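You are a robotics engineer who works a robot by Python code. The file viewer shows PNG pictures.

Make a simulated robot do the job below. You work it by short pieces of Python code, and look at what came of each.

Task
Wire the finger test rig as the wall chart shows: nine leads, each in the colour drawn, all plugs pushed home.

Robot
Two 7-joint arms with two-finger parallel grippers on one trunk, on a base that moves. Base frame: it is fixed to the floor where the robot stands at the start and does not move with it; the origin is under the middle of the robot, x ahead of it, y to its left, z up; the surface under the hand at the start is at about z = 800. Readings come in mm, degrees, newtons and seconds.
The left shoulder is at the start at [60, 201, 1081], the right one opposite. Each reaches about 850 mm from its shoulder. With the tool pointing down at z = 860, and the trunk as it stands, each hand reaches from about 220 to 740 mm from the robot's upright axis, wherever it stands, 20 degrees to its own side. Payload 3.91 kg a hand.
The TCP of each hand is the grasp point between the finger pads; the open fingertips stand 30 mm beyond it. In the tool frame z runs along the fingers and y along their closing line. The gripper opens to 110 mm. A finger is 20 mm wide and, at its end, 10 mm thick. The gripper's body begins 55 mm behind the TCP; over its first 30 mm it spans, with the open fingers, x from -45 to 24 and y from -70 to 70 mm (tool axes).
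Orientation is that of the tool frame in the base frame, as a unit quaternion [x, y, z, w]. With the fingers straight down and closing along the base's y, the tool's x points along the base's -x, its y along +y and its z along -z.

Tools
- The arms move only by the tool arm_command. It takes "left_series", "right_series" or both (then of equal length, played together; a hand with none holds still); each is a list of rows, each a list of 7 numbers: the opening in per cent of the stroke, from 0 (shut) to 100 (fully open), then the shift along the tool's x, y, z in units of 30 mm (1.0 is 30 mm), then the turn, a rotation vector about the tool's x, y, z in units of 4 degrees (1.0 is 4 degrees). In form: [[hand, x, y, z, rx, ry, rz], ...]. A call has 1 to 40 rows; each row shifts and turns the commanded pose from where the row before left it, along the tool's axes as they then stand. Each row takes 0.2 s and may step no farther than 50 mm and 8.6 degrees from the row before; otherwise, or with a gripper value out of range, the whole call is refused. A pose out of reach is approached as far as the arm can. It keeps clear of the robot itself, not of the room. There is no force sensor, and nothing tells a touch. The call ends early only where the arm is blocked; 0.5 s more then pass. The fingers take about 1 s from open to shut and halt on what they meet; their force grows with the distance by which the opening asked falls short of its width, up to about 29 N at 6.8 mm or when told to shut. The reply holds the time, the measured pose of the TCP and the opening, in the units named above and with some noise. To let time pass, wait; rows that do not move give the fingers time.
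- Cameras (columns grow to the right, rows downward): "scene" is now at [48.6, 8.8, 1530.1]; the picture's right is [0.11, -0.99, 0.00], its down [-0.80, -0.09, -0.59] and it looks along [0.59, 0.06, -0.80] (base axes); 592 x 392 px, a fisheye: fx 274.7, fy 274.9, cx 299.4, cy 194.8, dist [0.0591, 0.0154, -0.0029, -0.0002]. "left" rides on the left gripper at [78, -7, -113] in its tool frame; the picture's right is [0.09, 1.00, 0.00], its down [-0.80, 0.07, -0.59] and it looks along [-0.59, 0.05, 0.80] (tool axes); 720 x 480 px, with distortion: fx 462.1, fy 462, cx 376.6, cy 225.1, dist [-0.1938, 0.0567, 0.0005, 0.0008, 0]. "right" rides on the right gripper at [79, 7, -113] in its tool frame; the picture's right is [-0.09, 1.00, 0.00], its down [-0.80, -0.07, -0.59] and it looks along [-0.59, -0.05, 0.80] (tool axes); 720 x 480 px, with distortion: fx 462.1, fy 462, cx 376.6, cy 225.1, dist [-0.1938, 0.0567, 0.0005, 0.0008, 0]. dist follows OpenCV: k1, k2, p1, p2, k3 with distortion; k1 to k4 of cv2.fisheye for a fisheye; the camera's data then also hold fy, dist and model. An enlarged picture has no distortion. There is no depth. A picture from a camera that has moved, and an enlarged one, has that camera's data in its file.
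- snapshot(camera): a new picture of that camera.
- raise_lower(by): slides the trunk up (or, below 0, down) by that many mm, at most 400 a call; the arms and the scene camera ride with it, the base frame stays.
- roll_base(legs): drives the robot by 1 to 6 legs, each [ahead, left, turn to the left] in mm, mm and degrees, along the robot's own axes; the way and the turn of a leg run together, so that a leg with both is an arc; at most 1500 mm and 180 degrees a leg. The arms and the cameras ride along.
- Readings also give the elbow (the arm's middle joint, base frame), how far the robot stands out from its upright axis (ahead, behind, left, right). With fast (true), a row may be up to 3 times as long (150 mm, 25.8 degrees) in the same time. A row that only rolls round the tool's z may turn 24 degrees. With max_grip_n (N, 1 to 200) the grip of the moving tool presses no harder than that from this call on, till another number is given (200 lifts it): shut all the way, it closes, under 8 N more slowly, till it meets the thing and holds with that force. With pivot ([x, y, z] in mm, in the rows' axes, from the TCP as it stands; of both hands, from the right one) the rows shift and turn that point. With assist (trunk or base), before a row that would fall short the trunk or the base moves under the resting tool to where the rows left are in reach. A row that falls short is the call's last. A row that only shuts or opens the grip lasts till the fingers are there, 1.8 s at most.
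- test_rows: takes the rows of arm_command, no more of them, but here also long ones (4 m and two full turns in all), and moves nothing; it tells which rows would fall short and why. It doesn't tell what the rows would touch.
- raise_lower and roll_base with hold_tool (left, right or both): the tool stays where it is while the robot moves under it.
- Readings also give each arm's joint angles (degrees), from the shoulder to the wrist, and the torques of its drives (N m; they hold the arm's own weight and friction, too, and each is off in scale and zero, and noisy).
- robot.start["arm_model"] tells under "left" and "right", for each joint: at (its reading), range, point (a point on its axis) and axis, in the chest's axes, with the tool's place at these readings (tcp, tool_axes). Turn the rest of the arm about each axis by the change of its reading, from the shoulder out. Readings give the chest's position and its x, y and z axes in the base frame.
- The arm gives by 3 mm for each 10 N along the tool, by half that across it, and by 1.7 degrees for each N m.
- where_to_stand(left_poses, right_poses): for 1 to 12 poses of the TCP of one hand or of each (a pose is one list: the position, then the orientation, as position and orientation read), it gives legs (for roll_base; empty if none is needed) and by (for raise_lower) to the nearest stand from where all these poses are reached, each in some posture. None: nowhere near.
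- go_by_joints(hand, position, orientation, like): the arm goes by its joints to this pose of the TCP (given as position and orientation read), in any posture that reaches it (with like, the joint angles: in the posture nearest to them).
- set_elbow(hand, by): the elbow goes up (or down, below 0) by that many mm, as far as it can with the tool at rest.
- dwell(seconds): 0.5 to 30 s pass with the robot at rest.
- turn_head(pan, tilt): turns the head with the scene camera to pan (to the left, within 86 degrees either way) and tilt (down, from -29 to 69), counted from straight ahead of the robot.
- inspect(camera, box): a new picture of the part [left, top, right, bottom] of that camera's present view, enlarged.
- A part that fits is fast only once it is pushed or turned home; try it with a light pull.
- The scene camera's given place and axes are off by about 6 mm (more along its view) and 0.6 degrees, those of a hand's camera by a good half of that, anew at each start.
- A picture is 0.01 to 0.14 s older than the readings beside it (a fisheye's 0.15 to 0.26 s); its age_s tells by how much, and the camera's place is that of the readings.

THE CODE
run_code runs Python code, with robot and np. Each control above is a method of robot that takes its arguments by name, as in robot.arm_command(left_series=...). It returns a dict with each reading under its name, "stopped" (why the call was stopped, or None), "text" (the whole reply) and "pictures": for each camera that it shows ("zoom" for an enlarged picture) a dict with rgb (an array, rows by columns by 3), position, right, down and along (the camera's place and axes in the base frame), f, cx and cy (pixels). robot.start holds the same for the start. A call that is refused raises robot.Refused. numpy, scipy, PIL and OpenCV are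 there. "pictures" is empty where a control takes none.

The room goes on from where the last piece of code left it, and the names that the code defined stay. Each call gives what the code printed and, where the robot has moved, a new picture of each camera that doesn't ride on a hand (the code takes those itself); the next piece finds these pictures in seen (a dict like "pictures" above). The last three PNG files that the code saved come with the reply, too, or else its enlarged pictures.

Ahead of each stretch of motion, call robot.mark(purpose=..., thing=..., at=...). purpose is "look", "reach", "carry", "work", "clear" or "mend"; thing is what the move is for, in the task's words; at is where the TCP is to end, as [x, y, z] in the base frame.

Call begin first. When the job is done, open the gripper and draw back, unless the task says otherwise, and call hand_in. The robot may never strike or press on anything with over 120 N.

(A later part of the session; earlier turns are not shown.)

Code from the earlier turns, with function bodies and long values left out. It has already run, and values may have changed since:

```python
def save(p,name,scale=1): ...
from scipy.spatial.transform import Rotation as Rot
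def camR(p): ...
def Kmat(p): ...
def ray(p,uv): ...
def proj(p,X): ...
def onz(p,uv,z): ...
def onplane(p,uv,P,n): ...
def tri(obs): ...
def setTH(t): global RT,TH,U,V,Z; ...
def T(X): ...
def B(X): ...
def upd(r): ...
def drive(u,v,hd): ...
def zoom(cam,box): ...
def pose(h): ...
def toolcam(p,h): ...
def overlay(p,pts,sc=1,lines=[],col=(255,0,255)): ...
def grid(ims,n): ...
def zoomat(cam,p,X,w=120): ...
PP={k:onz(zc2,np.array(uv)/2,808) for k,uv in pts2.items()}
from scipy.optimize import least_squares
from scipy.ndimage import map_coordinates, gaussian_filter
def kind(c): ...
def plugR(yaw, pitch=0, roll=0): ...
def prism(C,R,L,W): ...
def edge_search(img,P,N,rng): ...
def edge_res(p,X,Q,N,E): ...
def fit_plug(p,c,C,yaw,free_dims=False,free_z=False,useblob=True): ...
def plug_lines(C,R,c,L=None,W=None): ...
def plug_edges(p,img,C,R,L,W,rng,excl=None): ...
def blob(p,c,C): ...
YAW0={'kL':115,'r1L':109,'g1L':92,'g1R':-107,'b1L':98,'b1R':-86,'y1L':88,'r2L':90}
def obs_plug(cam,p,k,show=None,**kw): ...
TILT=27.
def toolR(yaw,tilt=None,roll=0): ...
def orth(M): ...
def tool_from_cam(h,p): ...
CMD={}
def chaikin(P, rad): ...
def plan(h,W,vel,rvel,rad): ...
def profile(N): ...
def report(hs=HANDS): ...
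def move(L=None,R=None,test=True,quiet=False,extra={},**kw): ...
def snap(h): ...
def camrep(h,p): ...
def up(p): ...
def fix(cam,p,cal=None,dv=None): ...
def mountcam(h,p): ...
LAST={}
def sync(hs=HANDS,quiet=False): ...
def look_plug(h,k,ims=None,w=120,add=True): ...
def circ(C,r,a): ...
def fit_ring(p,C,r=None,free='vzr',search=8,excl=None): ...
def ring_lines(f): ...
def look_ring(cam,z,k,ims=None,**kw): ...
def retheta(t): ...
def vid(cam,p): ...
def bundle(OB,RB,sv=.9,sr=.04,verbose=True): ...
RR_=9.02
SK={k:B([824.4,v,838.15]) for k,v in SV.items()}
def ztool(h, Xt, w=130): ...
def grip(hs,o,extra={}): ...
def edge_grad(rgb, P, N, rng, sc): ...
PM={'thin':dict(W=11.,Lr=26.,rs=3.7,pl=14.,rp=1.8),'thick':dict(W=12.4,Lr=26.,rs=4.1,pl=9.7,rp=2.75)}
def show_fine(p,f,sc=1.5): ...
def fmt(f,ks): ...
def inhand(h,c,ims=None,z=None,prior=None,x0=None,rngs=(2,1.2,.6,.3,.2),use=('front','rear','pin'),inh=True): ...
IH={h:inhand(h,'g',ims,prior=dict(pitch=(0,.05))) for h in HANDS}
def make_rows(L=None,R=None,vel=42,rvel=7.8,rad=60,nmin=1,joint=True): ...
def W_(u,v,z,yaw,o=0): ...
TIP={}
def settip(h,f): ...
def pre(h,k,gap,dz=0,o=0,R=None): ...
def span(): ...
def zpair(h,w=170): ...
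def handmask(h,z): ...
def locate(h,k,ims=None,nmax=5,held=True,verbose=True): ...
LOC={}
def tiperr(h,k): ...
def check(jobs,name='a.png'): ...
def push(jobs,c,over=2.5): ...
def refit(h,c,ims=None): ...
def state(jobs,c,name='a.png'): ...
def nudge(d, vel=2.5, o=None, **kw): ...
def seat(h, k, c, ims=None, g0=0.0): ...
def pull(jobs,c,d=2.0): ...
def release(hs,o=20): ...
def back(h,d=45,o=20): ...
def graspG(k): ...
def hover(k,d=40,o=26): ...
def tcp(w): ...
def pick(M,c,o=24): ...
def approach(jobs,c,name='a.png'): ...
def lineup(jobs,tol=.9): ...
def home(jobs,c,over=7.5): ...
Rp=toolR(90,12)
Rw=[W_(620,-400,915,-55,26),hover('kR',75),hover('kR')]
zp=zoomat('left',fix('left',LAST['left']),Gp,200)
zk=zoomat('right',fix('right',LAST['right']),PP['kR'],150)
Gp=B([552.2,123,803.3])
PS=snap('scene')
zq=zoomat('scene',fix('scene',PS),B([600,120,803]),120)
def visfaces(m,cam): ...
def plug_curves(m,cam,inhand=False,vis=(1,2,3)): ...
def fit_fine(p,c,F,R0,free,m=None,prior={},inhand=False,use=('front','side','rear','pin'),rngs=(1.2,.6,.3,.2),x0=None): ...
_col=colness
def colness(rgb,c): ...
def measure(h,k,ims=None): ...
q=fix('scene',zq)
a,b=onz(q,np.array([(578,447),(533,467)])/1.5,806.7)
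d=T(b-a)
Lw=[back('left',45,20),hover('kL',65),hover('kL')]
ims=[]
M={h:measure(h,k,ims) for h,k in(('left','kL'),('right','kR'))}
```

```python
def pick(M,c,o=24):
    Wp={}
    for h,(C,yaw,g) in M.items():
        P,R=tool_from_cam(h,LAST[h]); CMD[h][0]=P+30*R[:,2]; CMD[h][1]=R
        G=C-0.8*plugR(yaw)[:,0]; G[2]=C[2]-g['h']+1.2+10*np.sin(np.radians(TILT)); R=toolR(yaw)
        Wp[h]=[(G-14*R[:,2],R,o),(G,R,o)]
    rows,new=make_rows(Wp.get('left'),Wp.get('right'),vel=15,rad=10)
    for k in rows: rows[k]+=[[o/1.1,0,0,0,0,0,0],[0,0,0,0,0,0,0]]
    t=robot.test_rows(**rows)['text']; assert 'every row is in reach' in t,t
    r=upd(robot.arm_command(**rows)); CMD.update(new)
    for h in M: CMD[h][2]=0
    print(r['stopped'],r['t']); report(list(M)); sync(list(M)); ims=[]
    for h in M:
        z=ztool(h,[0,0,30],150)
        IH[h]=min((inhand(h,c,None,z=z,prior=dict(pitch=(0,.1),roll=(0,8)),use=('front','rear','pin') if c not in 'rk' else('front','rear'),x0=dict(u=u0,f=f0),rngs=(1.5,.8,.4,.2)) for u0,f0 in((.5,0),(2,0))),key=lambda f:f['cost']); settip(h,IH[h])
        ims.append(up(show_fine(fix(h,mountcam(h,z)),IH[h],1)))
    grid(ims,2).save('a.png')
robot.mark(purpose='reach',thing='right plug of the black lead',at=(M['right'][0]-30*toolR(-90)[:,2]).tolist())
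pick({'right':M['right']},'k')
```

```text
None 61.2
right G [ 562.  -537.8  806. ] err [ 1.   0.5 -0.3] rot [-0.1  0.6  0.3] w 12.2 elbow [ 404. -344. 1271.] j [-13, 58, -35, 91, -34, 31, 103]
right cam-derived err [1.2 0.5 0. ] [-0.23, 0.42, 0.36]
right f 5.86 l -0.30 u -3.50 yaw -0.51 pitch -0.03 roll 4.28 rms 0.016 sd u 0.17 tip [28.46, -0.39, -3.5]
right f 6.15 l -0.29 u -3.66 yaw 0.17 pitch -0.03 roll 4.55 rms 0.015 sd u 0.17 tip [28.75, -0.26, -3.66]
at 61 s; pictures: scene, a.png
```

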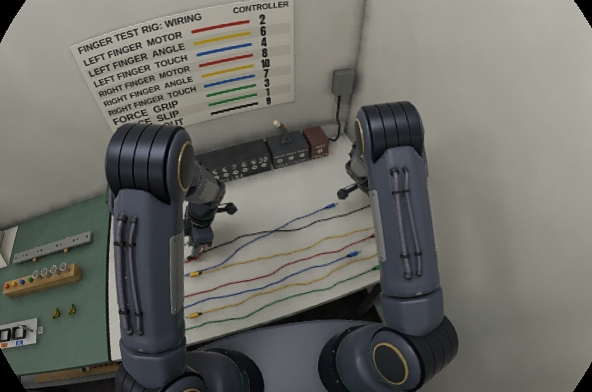

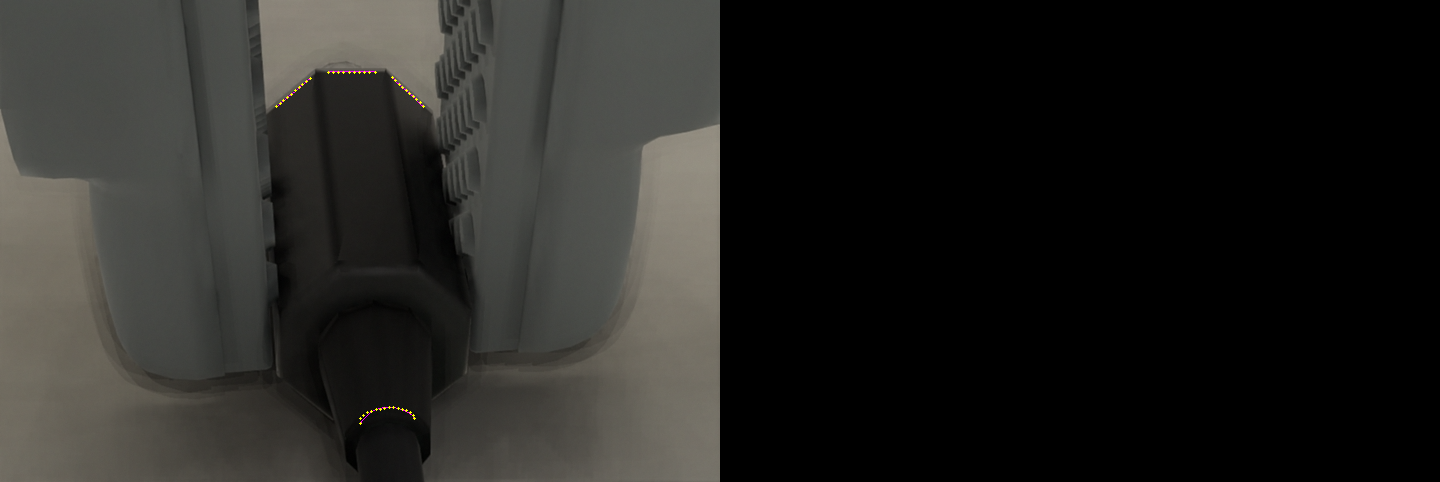

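```python
def edge_grad(rgb,P,N,rng,sc):
    s=np.arange(-rng-3,rng+3.01,.5); Q=P[:,None]+N[:,None]*s[None,:,None]; Tn=np.c_[-N[:,1],N[:,0]]
    v=sum(np.stack([map_coordinates(rgb[...,c],[Q[...,1]+t*Tn[:,1:2],Q[...,0]+t*Tn[:,0:1]],order=1,mode='nearest') for c in range(3)],-1) for t in(-2,0,2))/3
    d=v[:,4:]-v[:,:-4]; g=np.linalg.norm(d,axis=2)
    if POL.get('s') is not None:
        pol=POL['s'][:,None]; g=np.where(pol==0,g,np.maximum(d.sum(2)*pol/1.7,0))
    ss=s[2:-2]; j=np.argmax((g*np.exp(-.5*(ss/rng)**2))[:,1:-1],axis=1)+1; i=np.arange(len(P))
    a,b,c=g[i,j-1],g[i,j],g[i,j+1]; t=ss[j]+.5*np.clip(.5*(a-c)/np.minimum(a-2*b+c,-1e-6),-1,1)
    q=P+N*t[:,None]; ok=(b>POL.get('min',4))&(q[:,0]>3)&(q[:,1]>3)&(q[:,0]<rgb.shape[1]-4)&(q[:,1]<rgb.shape[0]-4)
    return q,ok
POL={}
def fit_fine(p,c,F,R0,free,m=None,prior={},inhand=False,use=('front','side','rear','pin'),rngs=(1.2,.6,.3,.2),x0=None):
    m=dict(m or PM[kind(c)]); x=dict(f=0.,l=0.,u=0.,yaw=0.,pitch=0.,roll=0.,**m); x.update(x0 or {}); rgb=gaussian_filter(p['rgb'].astype(float),(1.1,1.1,0) if c=='k' else(.7,.7,0))
    def frame(x): return F+R0@[x['f'],x['l'],x['u']],R0@Rot.from_euler('ZYX',[x['yaw'],-x['pitch'],x['roll']],degrees=True).as_matrix()
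    def geo(x,vis):
        O,R=frame(x); return O,R,[(n,proj(p,X@R.T+O)) for n,X in plug_curves(x,(p['position']-O)@R,inhand,vis) if n in use]
    sc=p['f']/((F-p['position'])@p['along'])
    for rng in rngs:
        O,R=frame(x); cam=(p['position']-O)@R; vis=visfaces(x,cam)
        if inhand: vis=[j for j in vis if np.cos(np.radians(45*j))*cam[1]+np.sin(np.radians(45*j))*cam[2]>.3*np.hypot(cam[1],cam[2])]
        O,R,cs=geo(x,vis); P=np.concatenate([q for n,q in cs]); t=np.concatenate([np.gradient(q,axis=0) for n,q in cs]); N=np.c_[t[:,1],-t[:,0]]; N/=np.linalg.norm(N,axis=1)[:,None]
        wt=np.concatenate([np.full(len(q),{'pin':.4,'rear':.6}.get(n,1)) for n,q in cs]); isr=np.concatenate([np.full(len(q),n=='rear') for n,q in cs])
        POL.clear()
        if c=='k': POL.update(s=isr*np.sign(((proj(p,O-R[:,0]*x['Lr'])-P)*N).sum(1)),min=1.)
        Q,ok=edge_grad(rgb,P,N,rng*sc,sc); POL.clear()
        def f(y):
            z=dict(x);z.update(zip(free,y)); P=np.concatenate([q for n,q in geo(z,vis)[2]])
            r=(((P-Q)*N).sum(1)*wt)[ok]/sc/.05; k=max(1,rng*4)
            r=np.sign(r)*k*np.sqrt(np.log1p((r/k)**2))
            return np.r_[r,[(z[a]-v)/s for a,(v,s) in prior.items()]]
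        s=least_squares(f,[x[a] for a in free]); x.update(zip(free,s.x))
    O,R,cs=geo(x,vis); sd=np.sqrt(np.diag(np.linalg.pinv(s.jac.T@s.jac)))
    if c=='k': pass
    return dict(x=x,F=O,R=R,cs=cs,Q=Q[ok],rms=float(np.median(abs(s.fun))*.05),cost=(2*s.cost+1.5*(~ok).sum())/len(ok),sd=dict(zip(free,sd)),tip=O+R[:,0]*x['pl'])
def bright(p,g=.55):
    q=dict(p); q['rgb']=(255*(p['rgb']/255.)**g*1.25).clip(0,255).astype(np.uint8); return q
z=IH['right']['z']; f=inhand('right','k',None,z=z,prior=dict(pitch=(0,.1),roll=(0,8)),use=('front','rear'),x0=dict(u=.5,f=-1),rngs=(1.5,.8,.4,.2))
q=bright(fix('right',mountcam('right',z))); grid([up(show_fine(q,f,1)),up(q)],2).save('a.png')
```

```text
right f 0.26 l -0.02 u -0.24 yaw -0.00 pitch 0.01 roll 4.42 rms 0.016 sd u 0.16 tip [22.86, -0.02, -0.23]
at 61 s; pictures: a.png
```

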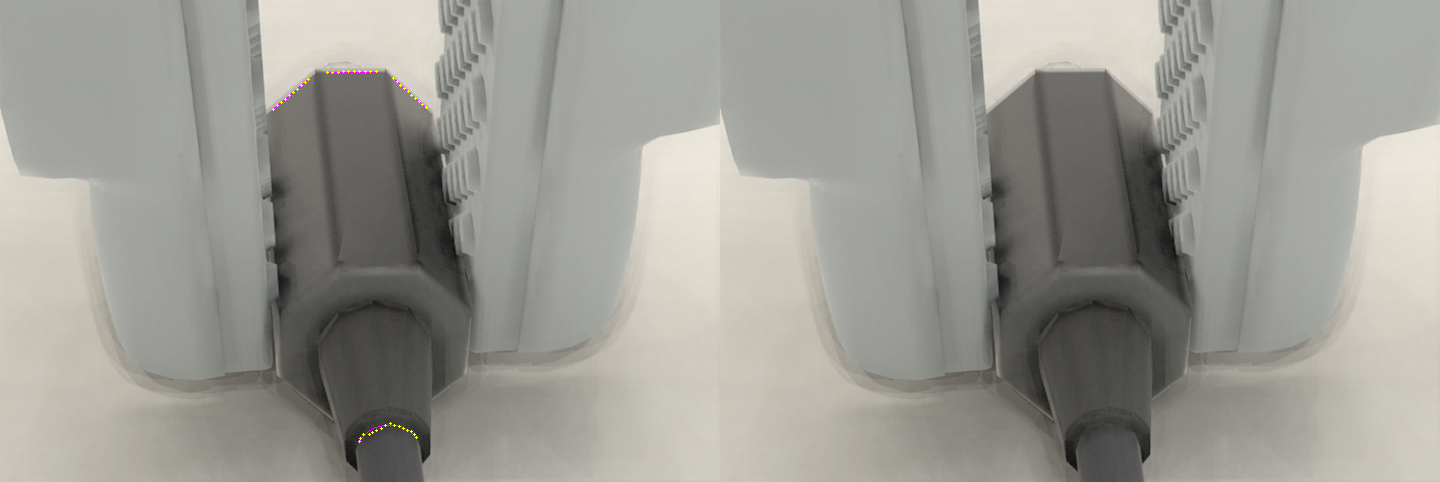

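```python
IH['right']=inhand('right','k',None,z=z,prior=dict(pitch=(0,.3),roll=(0,8),u=(.4,.05)),use=('front','rear'),x0=dict(u=.4,f=-.7),rngs=(.6,.4,.2)); settip('right',IH['right'])
Rw=[W_(565,-540,930,-88),W_(590,-535,1075,-80)]
robot.mark(purpose='carry',thing='black lead, drawn out from under the red loop',at=tcp(Rw[-1]))
move(None,Rw,vel=30); sync(quiet=True)
up(LAST['left']).save('a.png')
PS=snap('scene'); zq=zoomat('scene',fix('scene',PS),B([600,-100,803]),200); save(zq,'b.png',2)
```

```text
right f -0.86 l 0.03 u 0.39 yaw 0.01 pitch -0.38 roll 4.40 rms 0.022 sd u 0.05 tip [21.74, 0.03, 0.32]
rows 11 t 63.8
right G [ 589.1 -535.9 1074.3] err [-0.9 -0.9 -0.7] rot [ 0.3  0.  -0.4] w 12.2 elbow [ 280. -359. 1377.] j [-22, 31, -32, 78, -32, 64, 77]
at 64 s; pictures: scene, a.png, b.png
```

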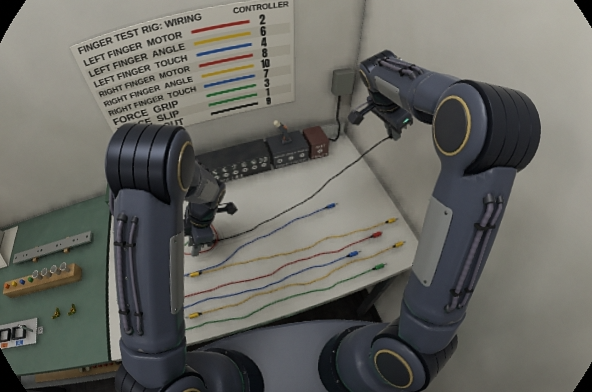

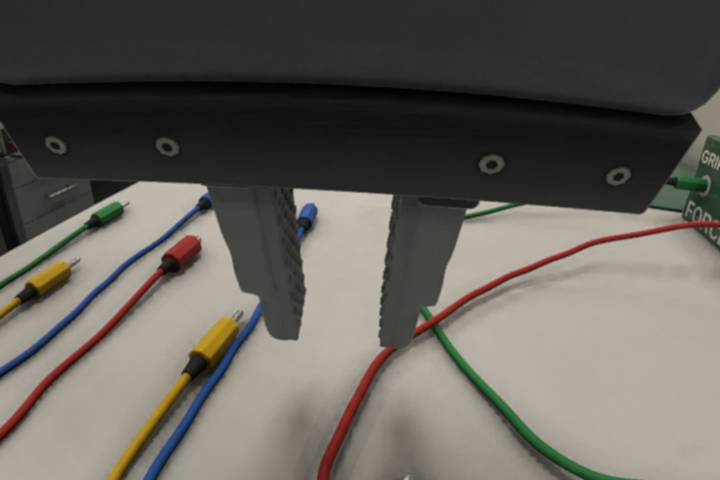

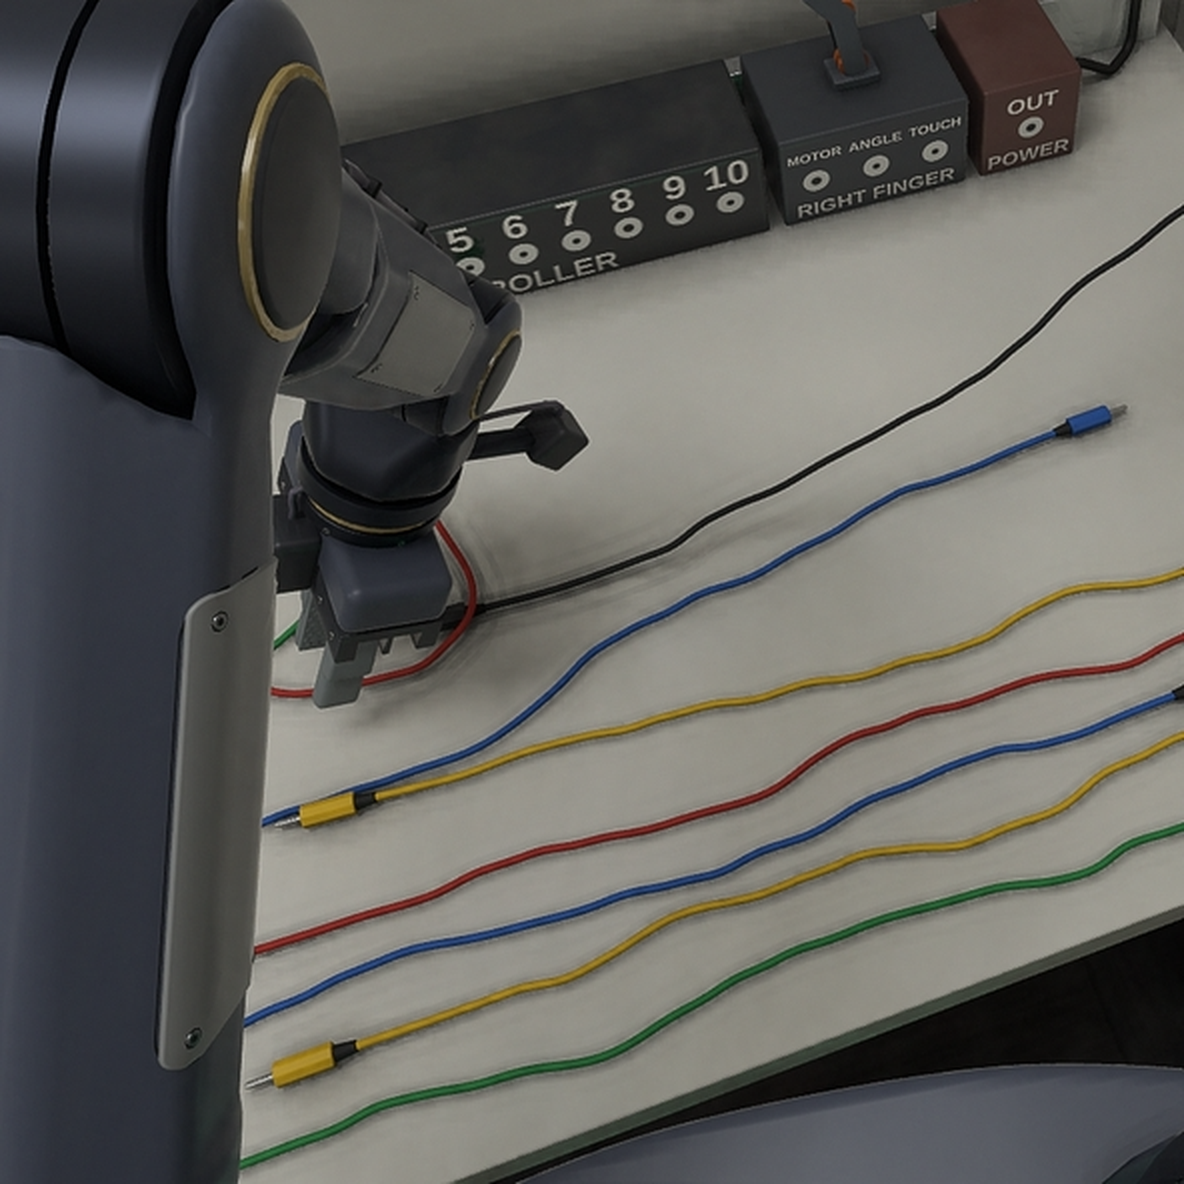

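```python
q=fix('scene',zq); X=onz(q,np.array([(450,617),(472,612),(300,693),(400,672)])/2,808); print(T(X))
z1=zoomat('scene',fix('scene',PS),X[0],50); save(z1,'b.png',1.5)
z2=zoom('left',[220,0,460,160]); up(z2).save('a.png'); print(T(onz(fix('left',LAST['left']),[(311,2),(394,10),(375,70),(340,120)],808)))
```

```text
[[598.2   4.9 808. ]
 [597.2  -7.  808. ]
 [579.5  86.8 808. ]
 [574.   35.1 808. ]]
[[601.5  30.6 808. ]
 [575.4  27.4 808. ]
 [575.3  54.8 808. ]
 [583.1  86.1 808. ]]
at 64 s; pictures: b.png, a.png
```

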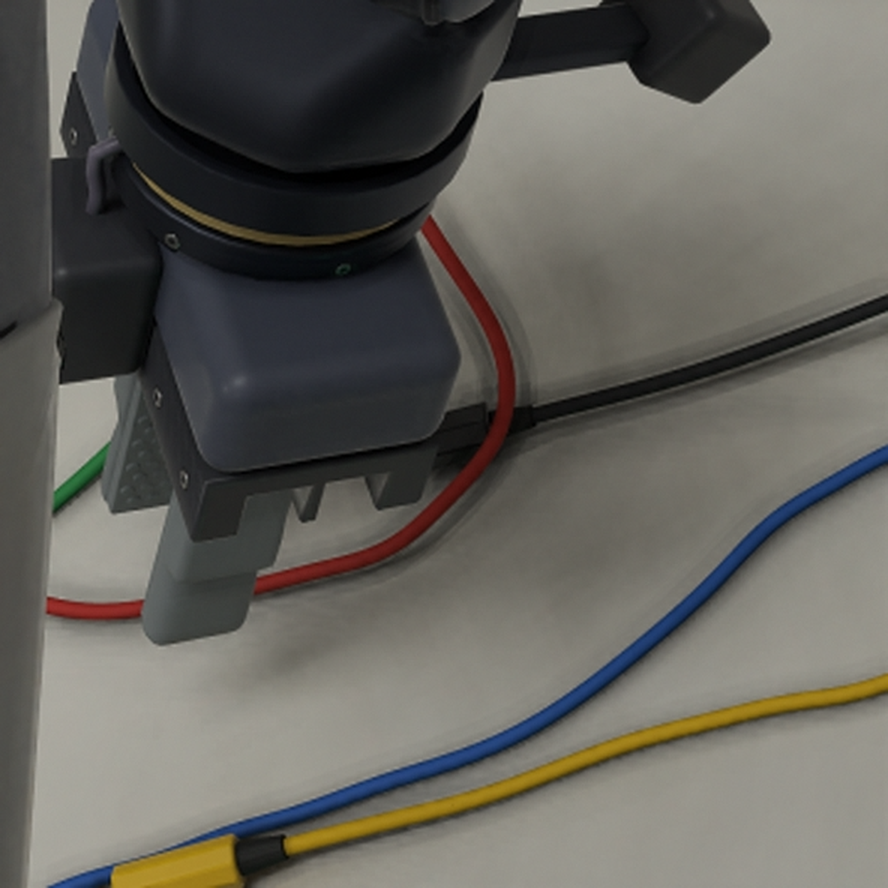

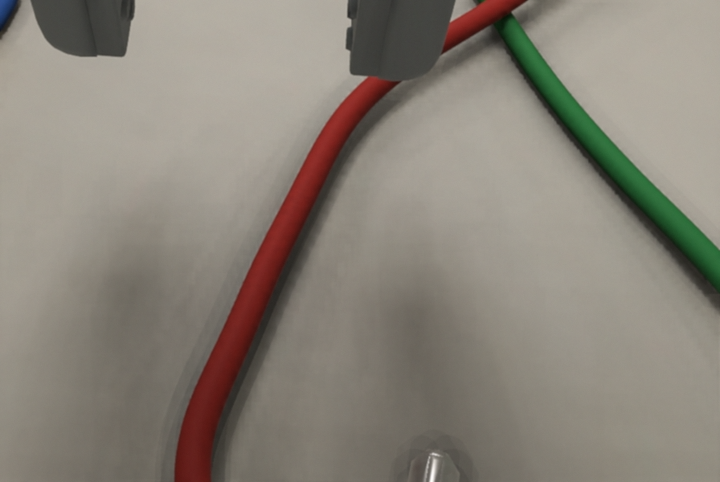

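```python
Rp=toolR(88,22); Gp=B([576,60,805.3])
robot.mark(purpose='mend',thing='red loop hooked on the black plug',at=tcp((Gp,Rp)))
move([(Gp-14*Rp[:,2],Rp,22),(Gp,Rp,22)],vel=15,quiet=True)
grip(['left'],2.3)
Lw=[(B([574,64,830]),Rp,2.3),(B([560,112,830]),toolR(93,24),2.3),(B([556,120,815]),toolR(95,25),2.3)]
Rw=[W_(590,-535,1076,-80),W_(592,-535,1105,-80),W_(593,-535,1118,-80)]
move(Lw,Rw,vel=22,rad=20); sync(quiet=True)
up(LAST['left']).save('a.png')
PS=snap('scene'); zq=zoomat('scene',fix('scene',PS),B([600,0,803]),100); save(zq,'b.png',1.5)
```

```text
t 66.5 None {'left': 3.3}
rows 6 t 68.1
left G [555.1 121.4 815.3] err [-0.9  1.4  0.3] rot [ 0.3 -0.1 -0. ] w 3.3 elbow [ 428.    5. 1310.] j [-28, 54, -37, 109, -26, 35, 131]
right G [ 593.6 -534.7 1119. ] err [0.6 0.3 1. ] rot [-0.2 -0.3 -0. ] w 12.2 elbow [ 273. -360. 1377.] j [-24, 30, -31, 72, -32, 71, 74]
at 68 s; pictures: scene, a.png, b.png
```

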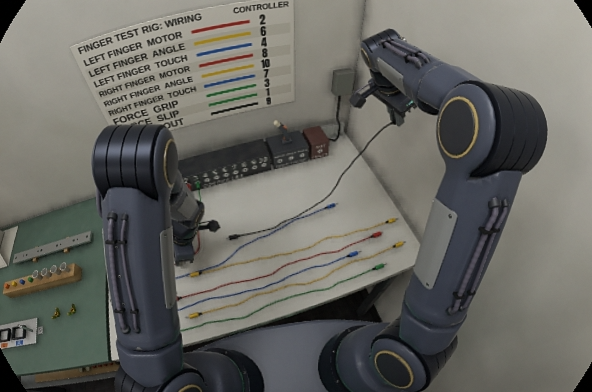

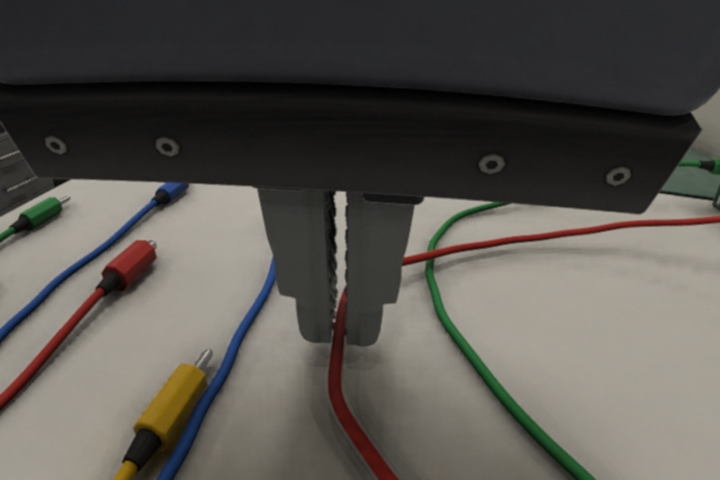

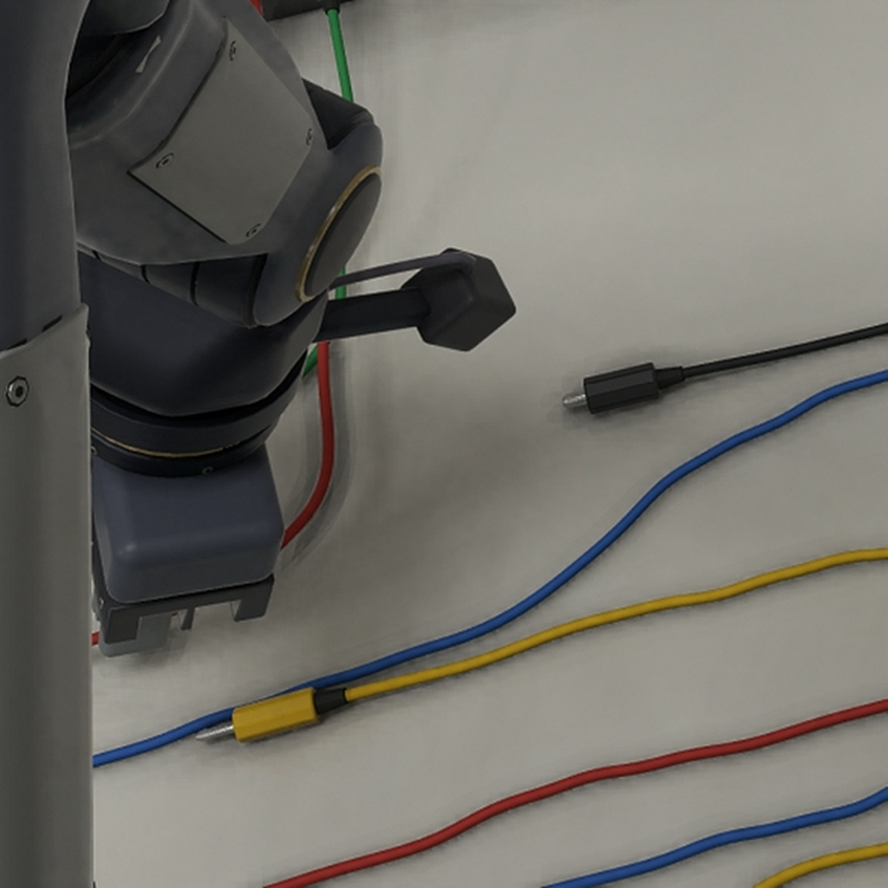

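```python
q=fix('scene',zq); a,b=onz(q,np.array([(620,388),(565,402)])/1.5,806.7); print(T(a),T(b)); PP['kL']=a; d=T(b-a); YAW0['kL']=np.degrees(np.arctan2(d[1],d[0])); print(YAW0['kL'])
release(['left'],16)
Lw=[back('left',45,20),hover('kL',65),hover('kL')]
robot.mark(purpose='reach',thing='left plug of the black lead',at=tcp(Lw[-1]))
move(Lw,vel=34,rad=30); sync(['left'])
def measure(h,k,ims=None):
    c=k[0]; p=fix(h,LAST[h]); z=zoomat(h,p,PP[k],220); q=fix(h,z)
    if c=='k': f=dict(C=onz(q,blob(q,c,PP[k]),PP[k][2])+plugR(YAW0[k])[:,0]*2,yaw=YAW0[k])
    else: f=fit_plug(q,c,PP[k],YAW0[k])
    R0=plugR(f['yaw']); z=zoomat(h,p,f['C']-R0[:,0]*3,160); q=fix(h,z)
    g=min((fit_fine(q,c,f['C']+R0[:,0]*12.2,R0,['f','l','u','yaw','roll'],prior=dict(u=(0,1.5),roll=(0,20)),x0=dict(roll=r0,f=f0),rngs=(2,1.2,.6,.3,.2)) for r0 in(-18,0,18) for f0 in((0,-3,3,6) if c=='k' else(0,))),key=lambda g:g['cost'])
    C=g['F']-g['R'][:,0]*12.2; yaw=f['yaw']+g['x']['yaw']; ro=(g['x']['roll']+22.5)%45-22.5
    g['h']=PM[kind(c)]['W']/2/np.cos(np.radians(22.5))*np.cos(np.radians(22.5-abs(ro)))
    print(h,k,T(C),'moved',T(C-PP[k]),'yaw %.1f'%yaw,fmt(g,['f','l','u','roll']),'cost %.2f'%g['cost'],'table %.1f'%(C[2]-g['h']))
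    if ims is not None: ims.append(up(show_fine(q,g,1)))
    return C,yaw,g
ims=[]; M={'left':measure('left','kL',ims)}
grid(ims+[up(LAST['left'])],2).save('a.png')
```

```text
[595.3 -55.3 806.7] [596.4 -34.8 806.7]
87.12948083953471
t 68.9 None {'left': 15.5}
rows 10 t 71.6
left G [594.4 -75.1 841.1] err [ 0.  -1.9 -0.2] rot [-0.1  0.2 -0.2] w 25.6 elbow [ 404.  -76. 1281.] j [-41, 66, -27, 84, -19, 59, 134]
left cam-derived err [ 2.3 -2.1  0.3] [-0.08, 0.12, -0.16]
left kL [596.  -70.8 811.8] moved [  0.7 -15.5   5.1] yaw 87.0 f -2.78 l 0.05 u 5.10 roll 8.05 rms 0.041 cost 1.36 table 805.0
at 72 s; pictures: scene, a.png
```

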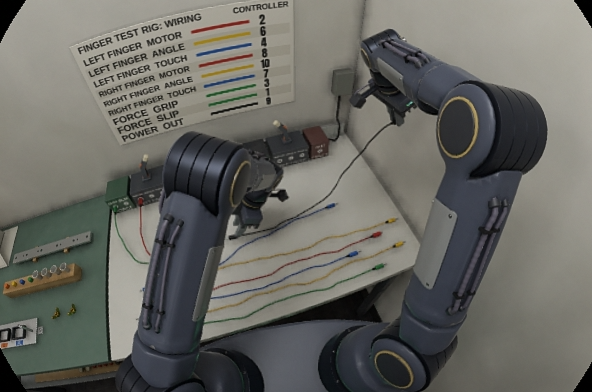

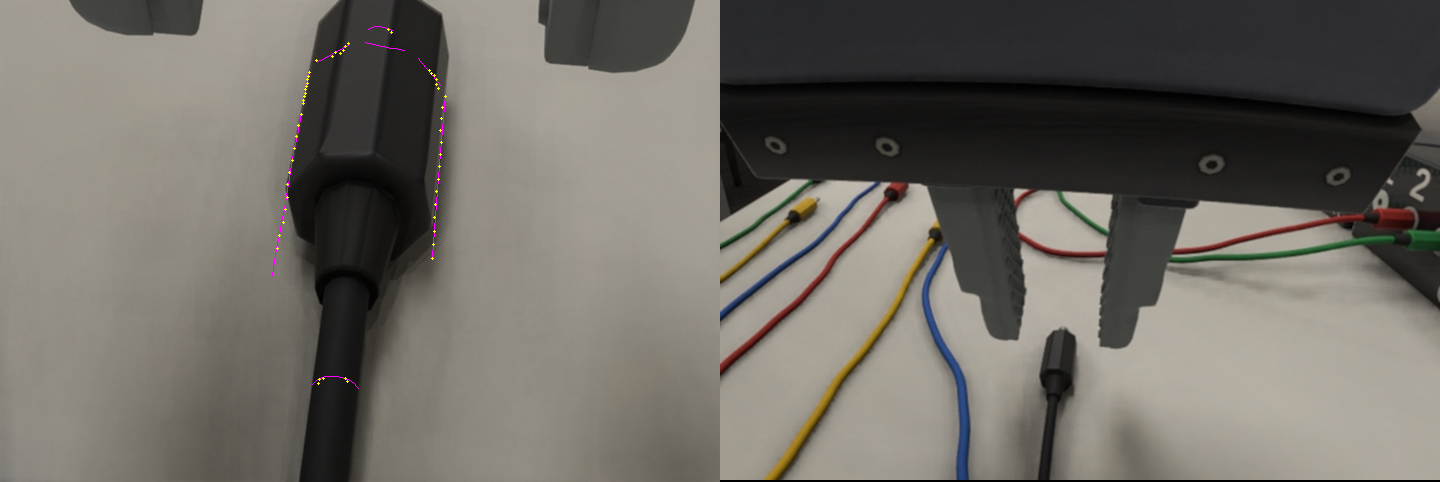

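```python
def measure_k(h,k,ims=None,pitch=.1):
    c='k'; p=fix(h,LAST[h]); R0=plugR(YAW0[k]); z=zoomat(h,p,PP[k]-R0[:,0]*3,150); q=fix(h,z)
    g=min((fit_fine(q,c,PP[k]+R0[:,0]*12.2,R0,['f','l','u','yaw','roll','pitch'],prior=dict(u=(0,1.5),roll=(0,20),pitch=(0,pitch)),x0=dict(roll=r0,f=f0,l=l0),rngs=(2,1.2,.6,.3,.2)) for r0 in(-12,12) for f0 in(0,-3,3) for l0 in(-1.5,1.5)),key=lambda g:g['cost'])
    C=g['F']-g['R'][:,0]*12.2; yaw=YAW0[k]+g['x']['yaw']; ro=(g['x']['roll']+22.5)%45-22.5
    g['h']=PM[kind(c)]['W']/2/np.cos(np.radians(22.5))*np.cos(np.radians(22.5-abs(ro)))
    print(h,k,T(C),'moved',T(C-PP[k]),'yaw %.1f'%yaw,fmt(g,['f','l','u','roll','pitch']),'cost %.2f'%g['cost'],'table %.1f'%(C[2]-g['h']))
    if ims is not None: ims.append(up(show_fine(bright(q),g,1)))
    return C,yaw,g
ims=[]; M={'left':measure_k('left','kL',ims)}; m2=measure_k('left','kL',ims,pitch=6)
grid(ims,2).save('a.png')
PS=snap('scene'); z1=zoomat('scene',fix('scene',PS),PP['kL'],45); g=M['left'][2]
overlay(fix('scene',z1),[],1.5,plug_lines(M['left'][0],g['R'],'k')).save('b.png')
```

```text
left kL [596.7 -54.9 806.8] moved [1.3 0.4 0.1] yaw 86.4 f 0.46 l -1.47 u 0.14 roll -10.33 pitch 0.16 rms 0.021 cost 0.35 table 800.0
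left kL [596.7 -54.2 806.2] moved [ 1.3  1.1 -0.5] yaw 86.4 f 1.19 l -1.44 u -0.35 roll -11.03 pitch 0.51 rms 0.014 cost 0.29 table 799.4
at 72 s; pictures: a.png, b.png
```

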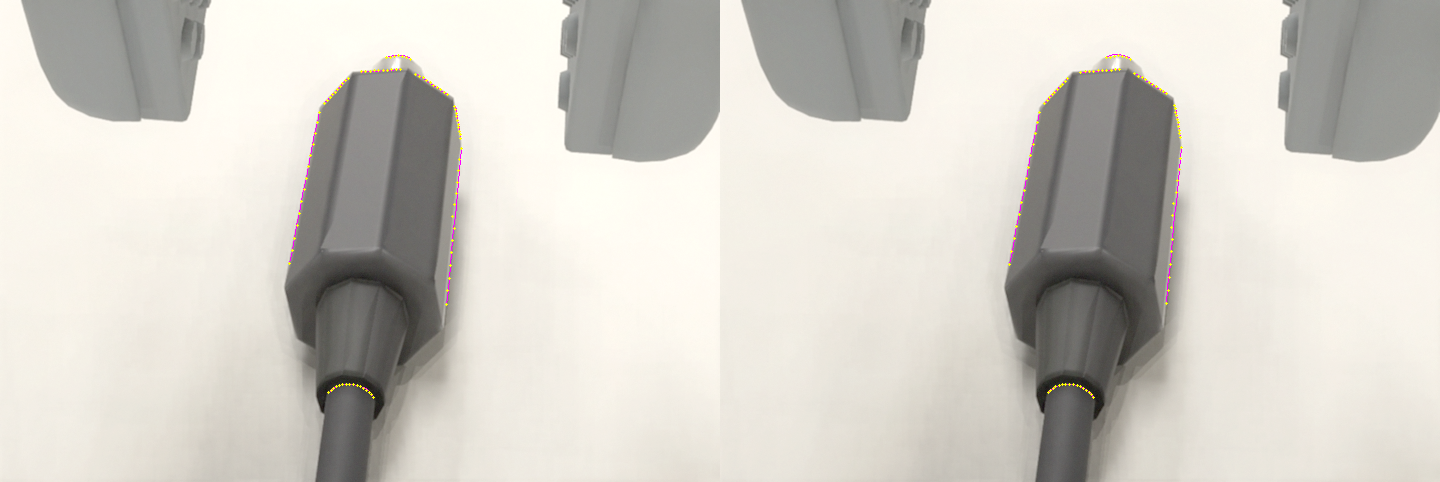

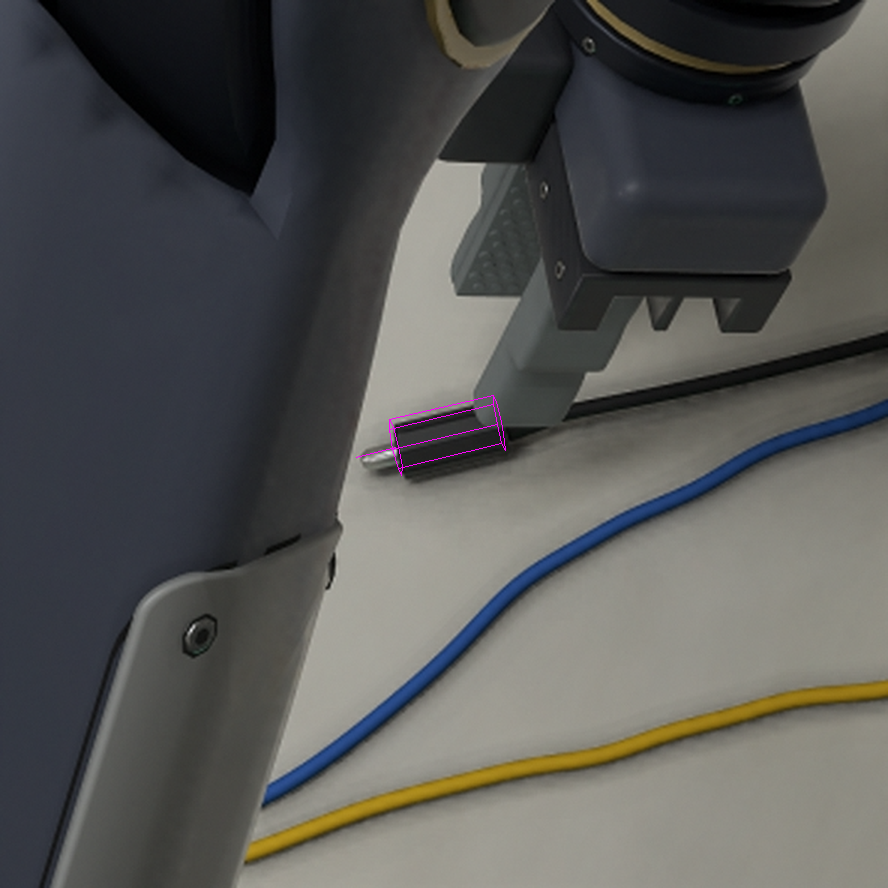

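```python
pick(M,'k')
```

```text
None 73.2
left G [594.5 -55.3 806.2] err [-2.1  0.5  0.5] rot [-0.  -0.   0.1] w 12.7 elbow [ 414.  -83. 1267.] j [-39, 69, -28, 87, -20, 52, 135]
left cam-derived err [-1.6 -0.1  0.3] [0.02, -0.12, 0.1]
left f -2.10 l -0.23 u 2.34 yaw -0.22 pitch 0.03 roll -8.67 rms 0.019 sd u 0.16 tip [20.5, -0.27, 2.35]
left f -2.11 l -0.23 u 2.34 yaw -0.22 pitch 0.03 roll -8.67 rms 0.019 sd u 0.16 tip [20.49, -0.27, 2.35]
at 73 s; pictures: scene, a.png
```

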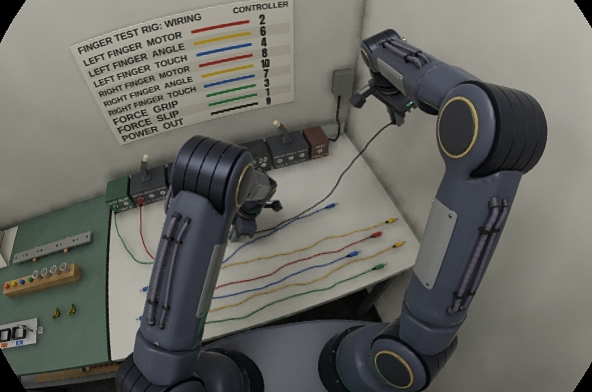

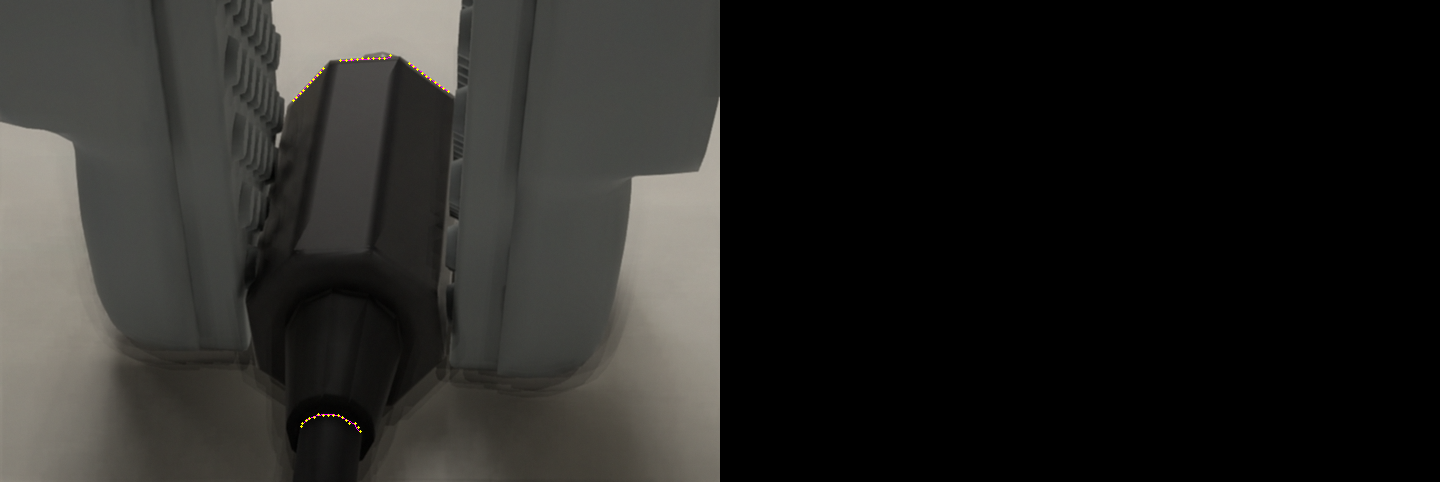

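```python
IH['left']=inhand('left','k',None,z=IH['left']['z'],prior=dict(pitch=(0,1),roll=(0,12),u=(1.3,.05)),use=('front','rear'),x0=dict(u=1.3,f=-.3,roll=-8.7),rngs=(.6,.4,.2)); settip('left',IH['left'])
def move(L=None,R=None,test=True,quiet=False,extra={},settle=0,**kw):
    rows,new=make_rows(L,R,**kw)
    for k in rows: rows[k]+=[[rows[k][-1][0],0,0,0,0,0,0]]*settle
    if test:
        t=robot.test_rows(**rows)['text']
        if 'every row is in reach' not in t: print('NOT MOVED:',t); raise RuntimeError('reach')
    r=upd(robot.arm_command(**rows,**extra)); CMD.update(new)
    if r['stopped']: print('STOPPED',r['stopped'],r['text']); raise RuntimeError('stopped')
    if not quiet: print('rows',len(list(rows.values())[0]),'t',r['t']); report(list(new))
    return r
def refit(h,c,ims=None):
    x=IH[h]['x']; f=inhand(h,c,ims,prior=dict(u=(x['u'],.05),roll=(x['roll'],4)),x0={a:x[a] for a in('f','l','u','yaw','pitch','roll')},rngs=(.8,.5,.3,.2),use=('front','rear')); settip(h,f); return f
jobs=[('left','9'),('right','out')]
Lw=[W_(610,-80,900,70),W_(680,-170,990,15),W_(745,-185,885,0),pre('left','9',22),pre('left','9',8)]
Rw=[W_(610,-510,1080,-65),W_(680,-440,990,-15),W_(745,-431,885,0),pre('right','out',22),pre('right','out',8)]
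rows,_=make_rows(Lw,Rw); print(len(rows['left_series']),span())
robot.mark(purpose='carry',thing='black lead to controller 9 and POWER OUT',at=tcp(Lw[-1]))
move(Lw,Rw,settle=1); approach(jobs,'k')
PS=snap('scene'); zq=zoomat('scene',fix('scene',PS),B([600,-200,803]),220); save(zq,'b.png',2)
```

```text
left f -0.16 l -0.12 u 1.30 yaw -0.30 pitch 0.82 roll -8.76 rms 0.011 sd u 0.05 tip [22.44, -0.18, 1.44]
16 [556, 520, 470, 437, 412, 386, 358, 331, 309, 292, 271, 257, 250, 247, 247, 247]
rows 17 t 76.9
left G [ 791.6 -183.8  836.4] err [-2.3  0.7 -0.3] rot [-0.5 -0.1  0.2] w 12.6 elbow [ 478.  -24. 1219.] j [-22, 72, -8, 60, -41, 36, 57]
right G [ 791.5 -430.3  837.5] err [-3.2  1.4 -0.3] rot [0.4 0.1 0. ] w 12.2 elbow [ 412. -427. 1208.] j [6, 65, 3, 57, -25, 33, -2]
left f -0.25 l 0.03 u 1.30 yaw 0.17 pitch 0.75 roll -8.27 rms 0.017 sd u 0.05 tip [22.35, 0.06, 1.43]
left 9 rings [('9', 31), ('10', 35), ('7', 72), ('rm', 72), ('6', 72)] dv [0.17, -0.15, -0.03] [0.16, -0.06, 0.14] rms 0.11 sd 0.43
left 9 tip from socket (u,v,z) [-8.91, 1.03, 0.57] yaw 0.5 pitch 1.0
right f -0.71 l -0.10 u 0.39 yaw -0.65 pitch -1.37 roll 1.79 rms 0.038 sd u 0.05 tip [21.88, -0.21, 0.15]
right out rings [('rt', 72), ('ra', 72)] dv [0.7, -0.87, 0.57] [-0.09, -0.0, 0.05] rms 0.10 sd 0.75
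right out tip from socket (u,v,z) [-9.69, 1.59, 0.22] yaw -0.4 pitch -1.4
at 77 s; pictures: scene, a.png, b.png
```

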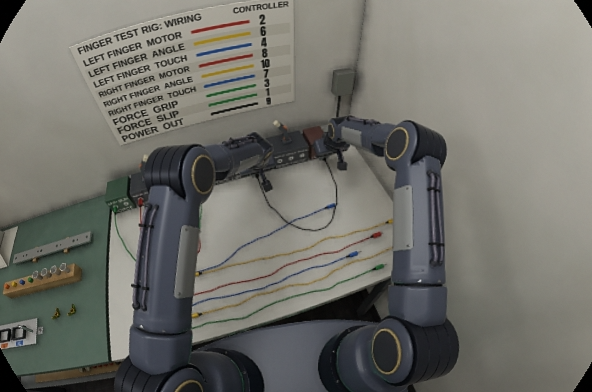

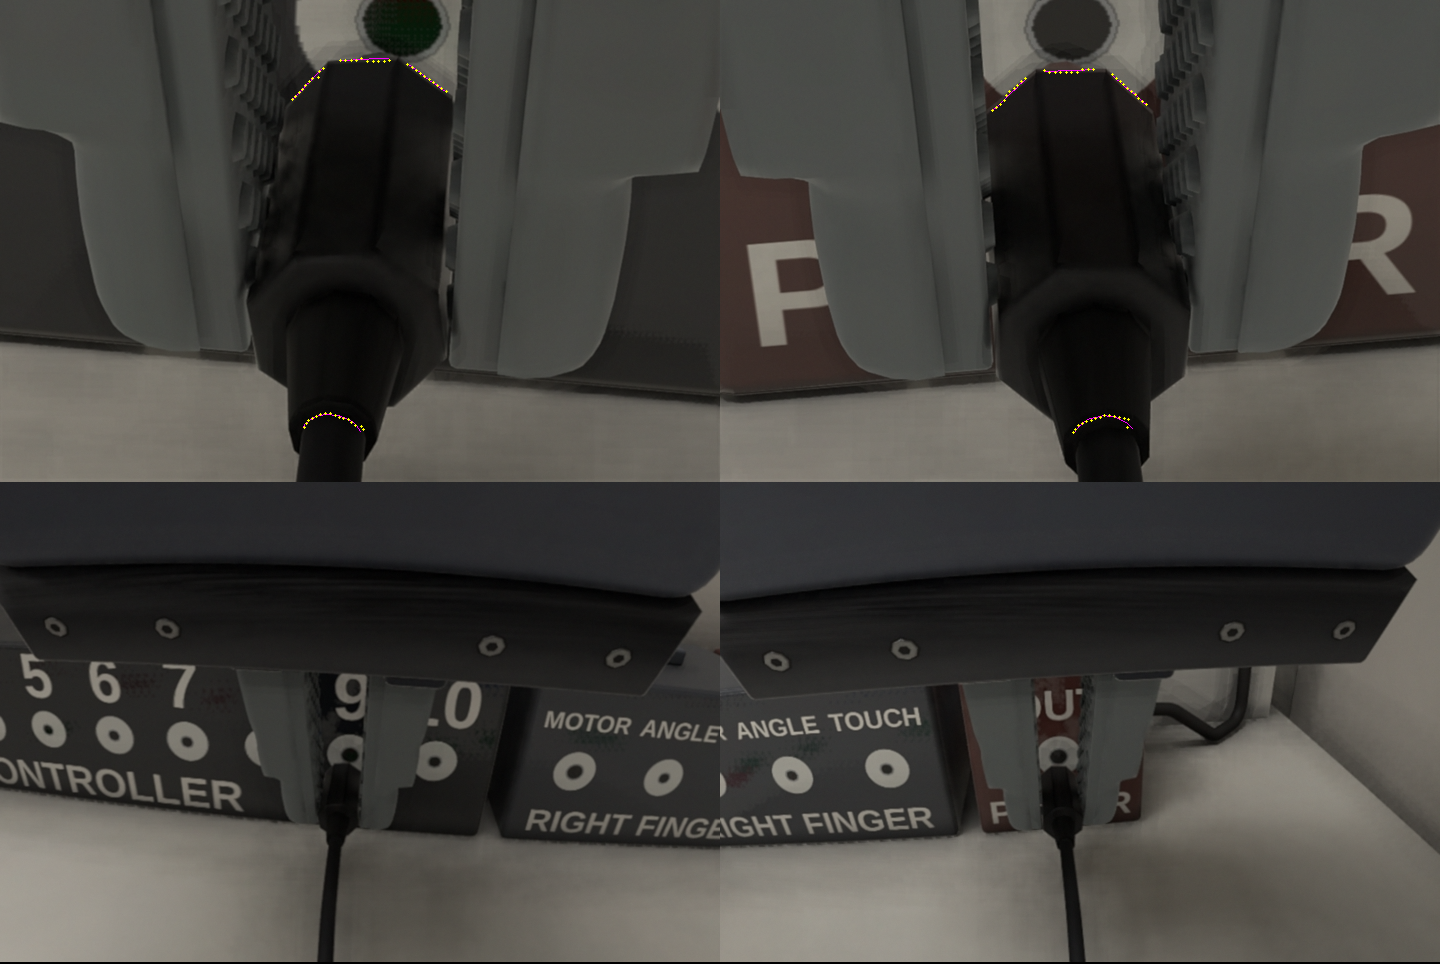

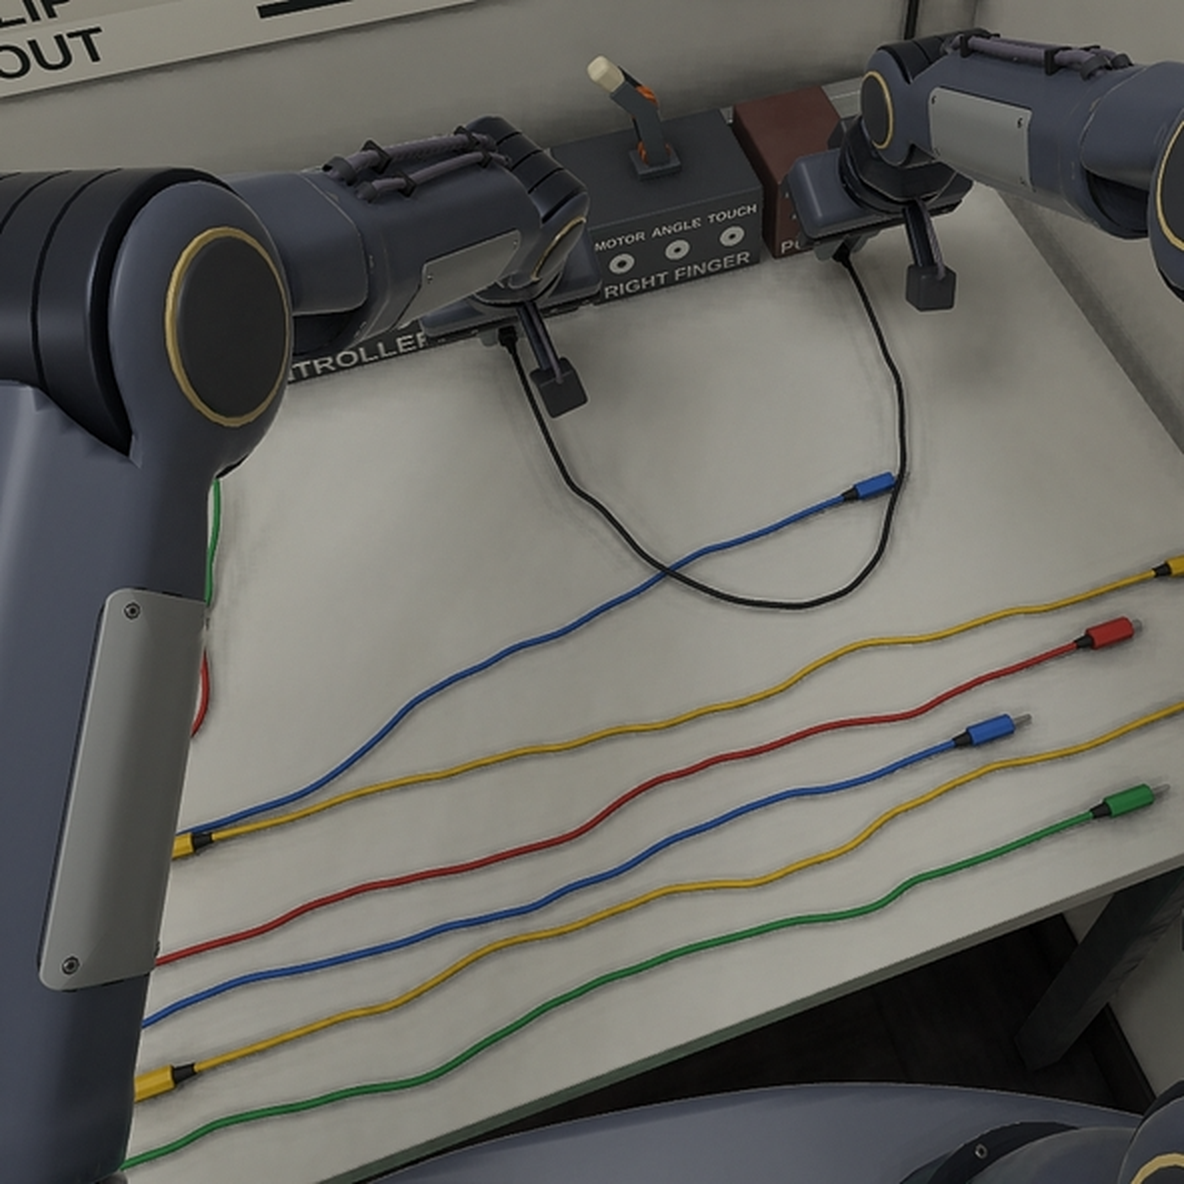

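```python
settip('right',IH['right'])
lineup(jobs)
ims=[]
for h,k in jobs:
    z=zpair(h,130); q=fix(h,z,None,LOC[h]['dv']); G,R,_=CMD[h]
    ims.append(up(overlay(bright(q,.8),[G+R@TIP[h][0]],1,[circ(SK[k],RR_,np.linspace(0,6.28,40)),circ(SK[k],3.9,np.linspace(0,6.28,40))])))
grid(ims,2).save('a.png')
```

```text
left 9 tip from socket (u,v,z) [-1.43, 0.67, -0.14] yaw -0.1 pitch 0.6
right out tip from socket (u,v,z) [-1.81, -0.14, -0.86] yaw 0.2 pitch -0.4
at 78 s; pictures: scene, a.png
```

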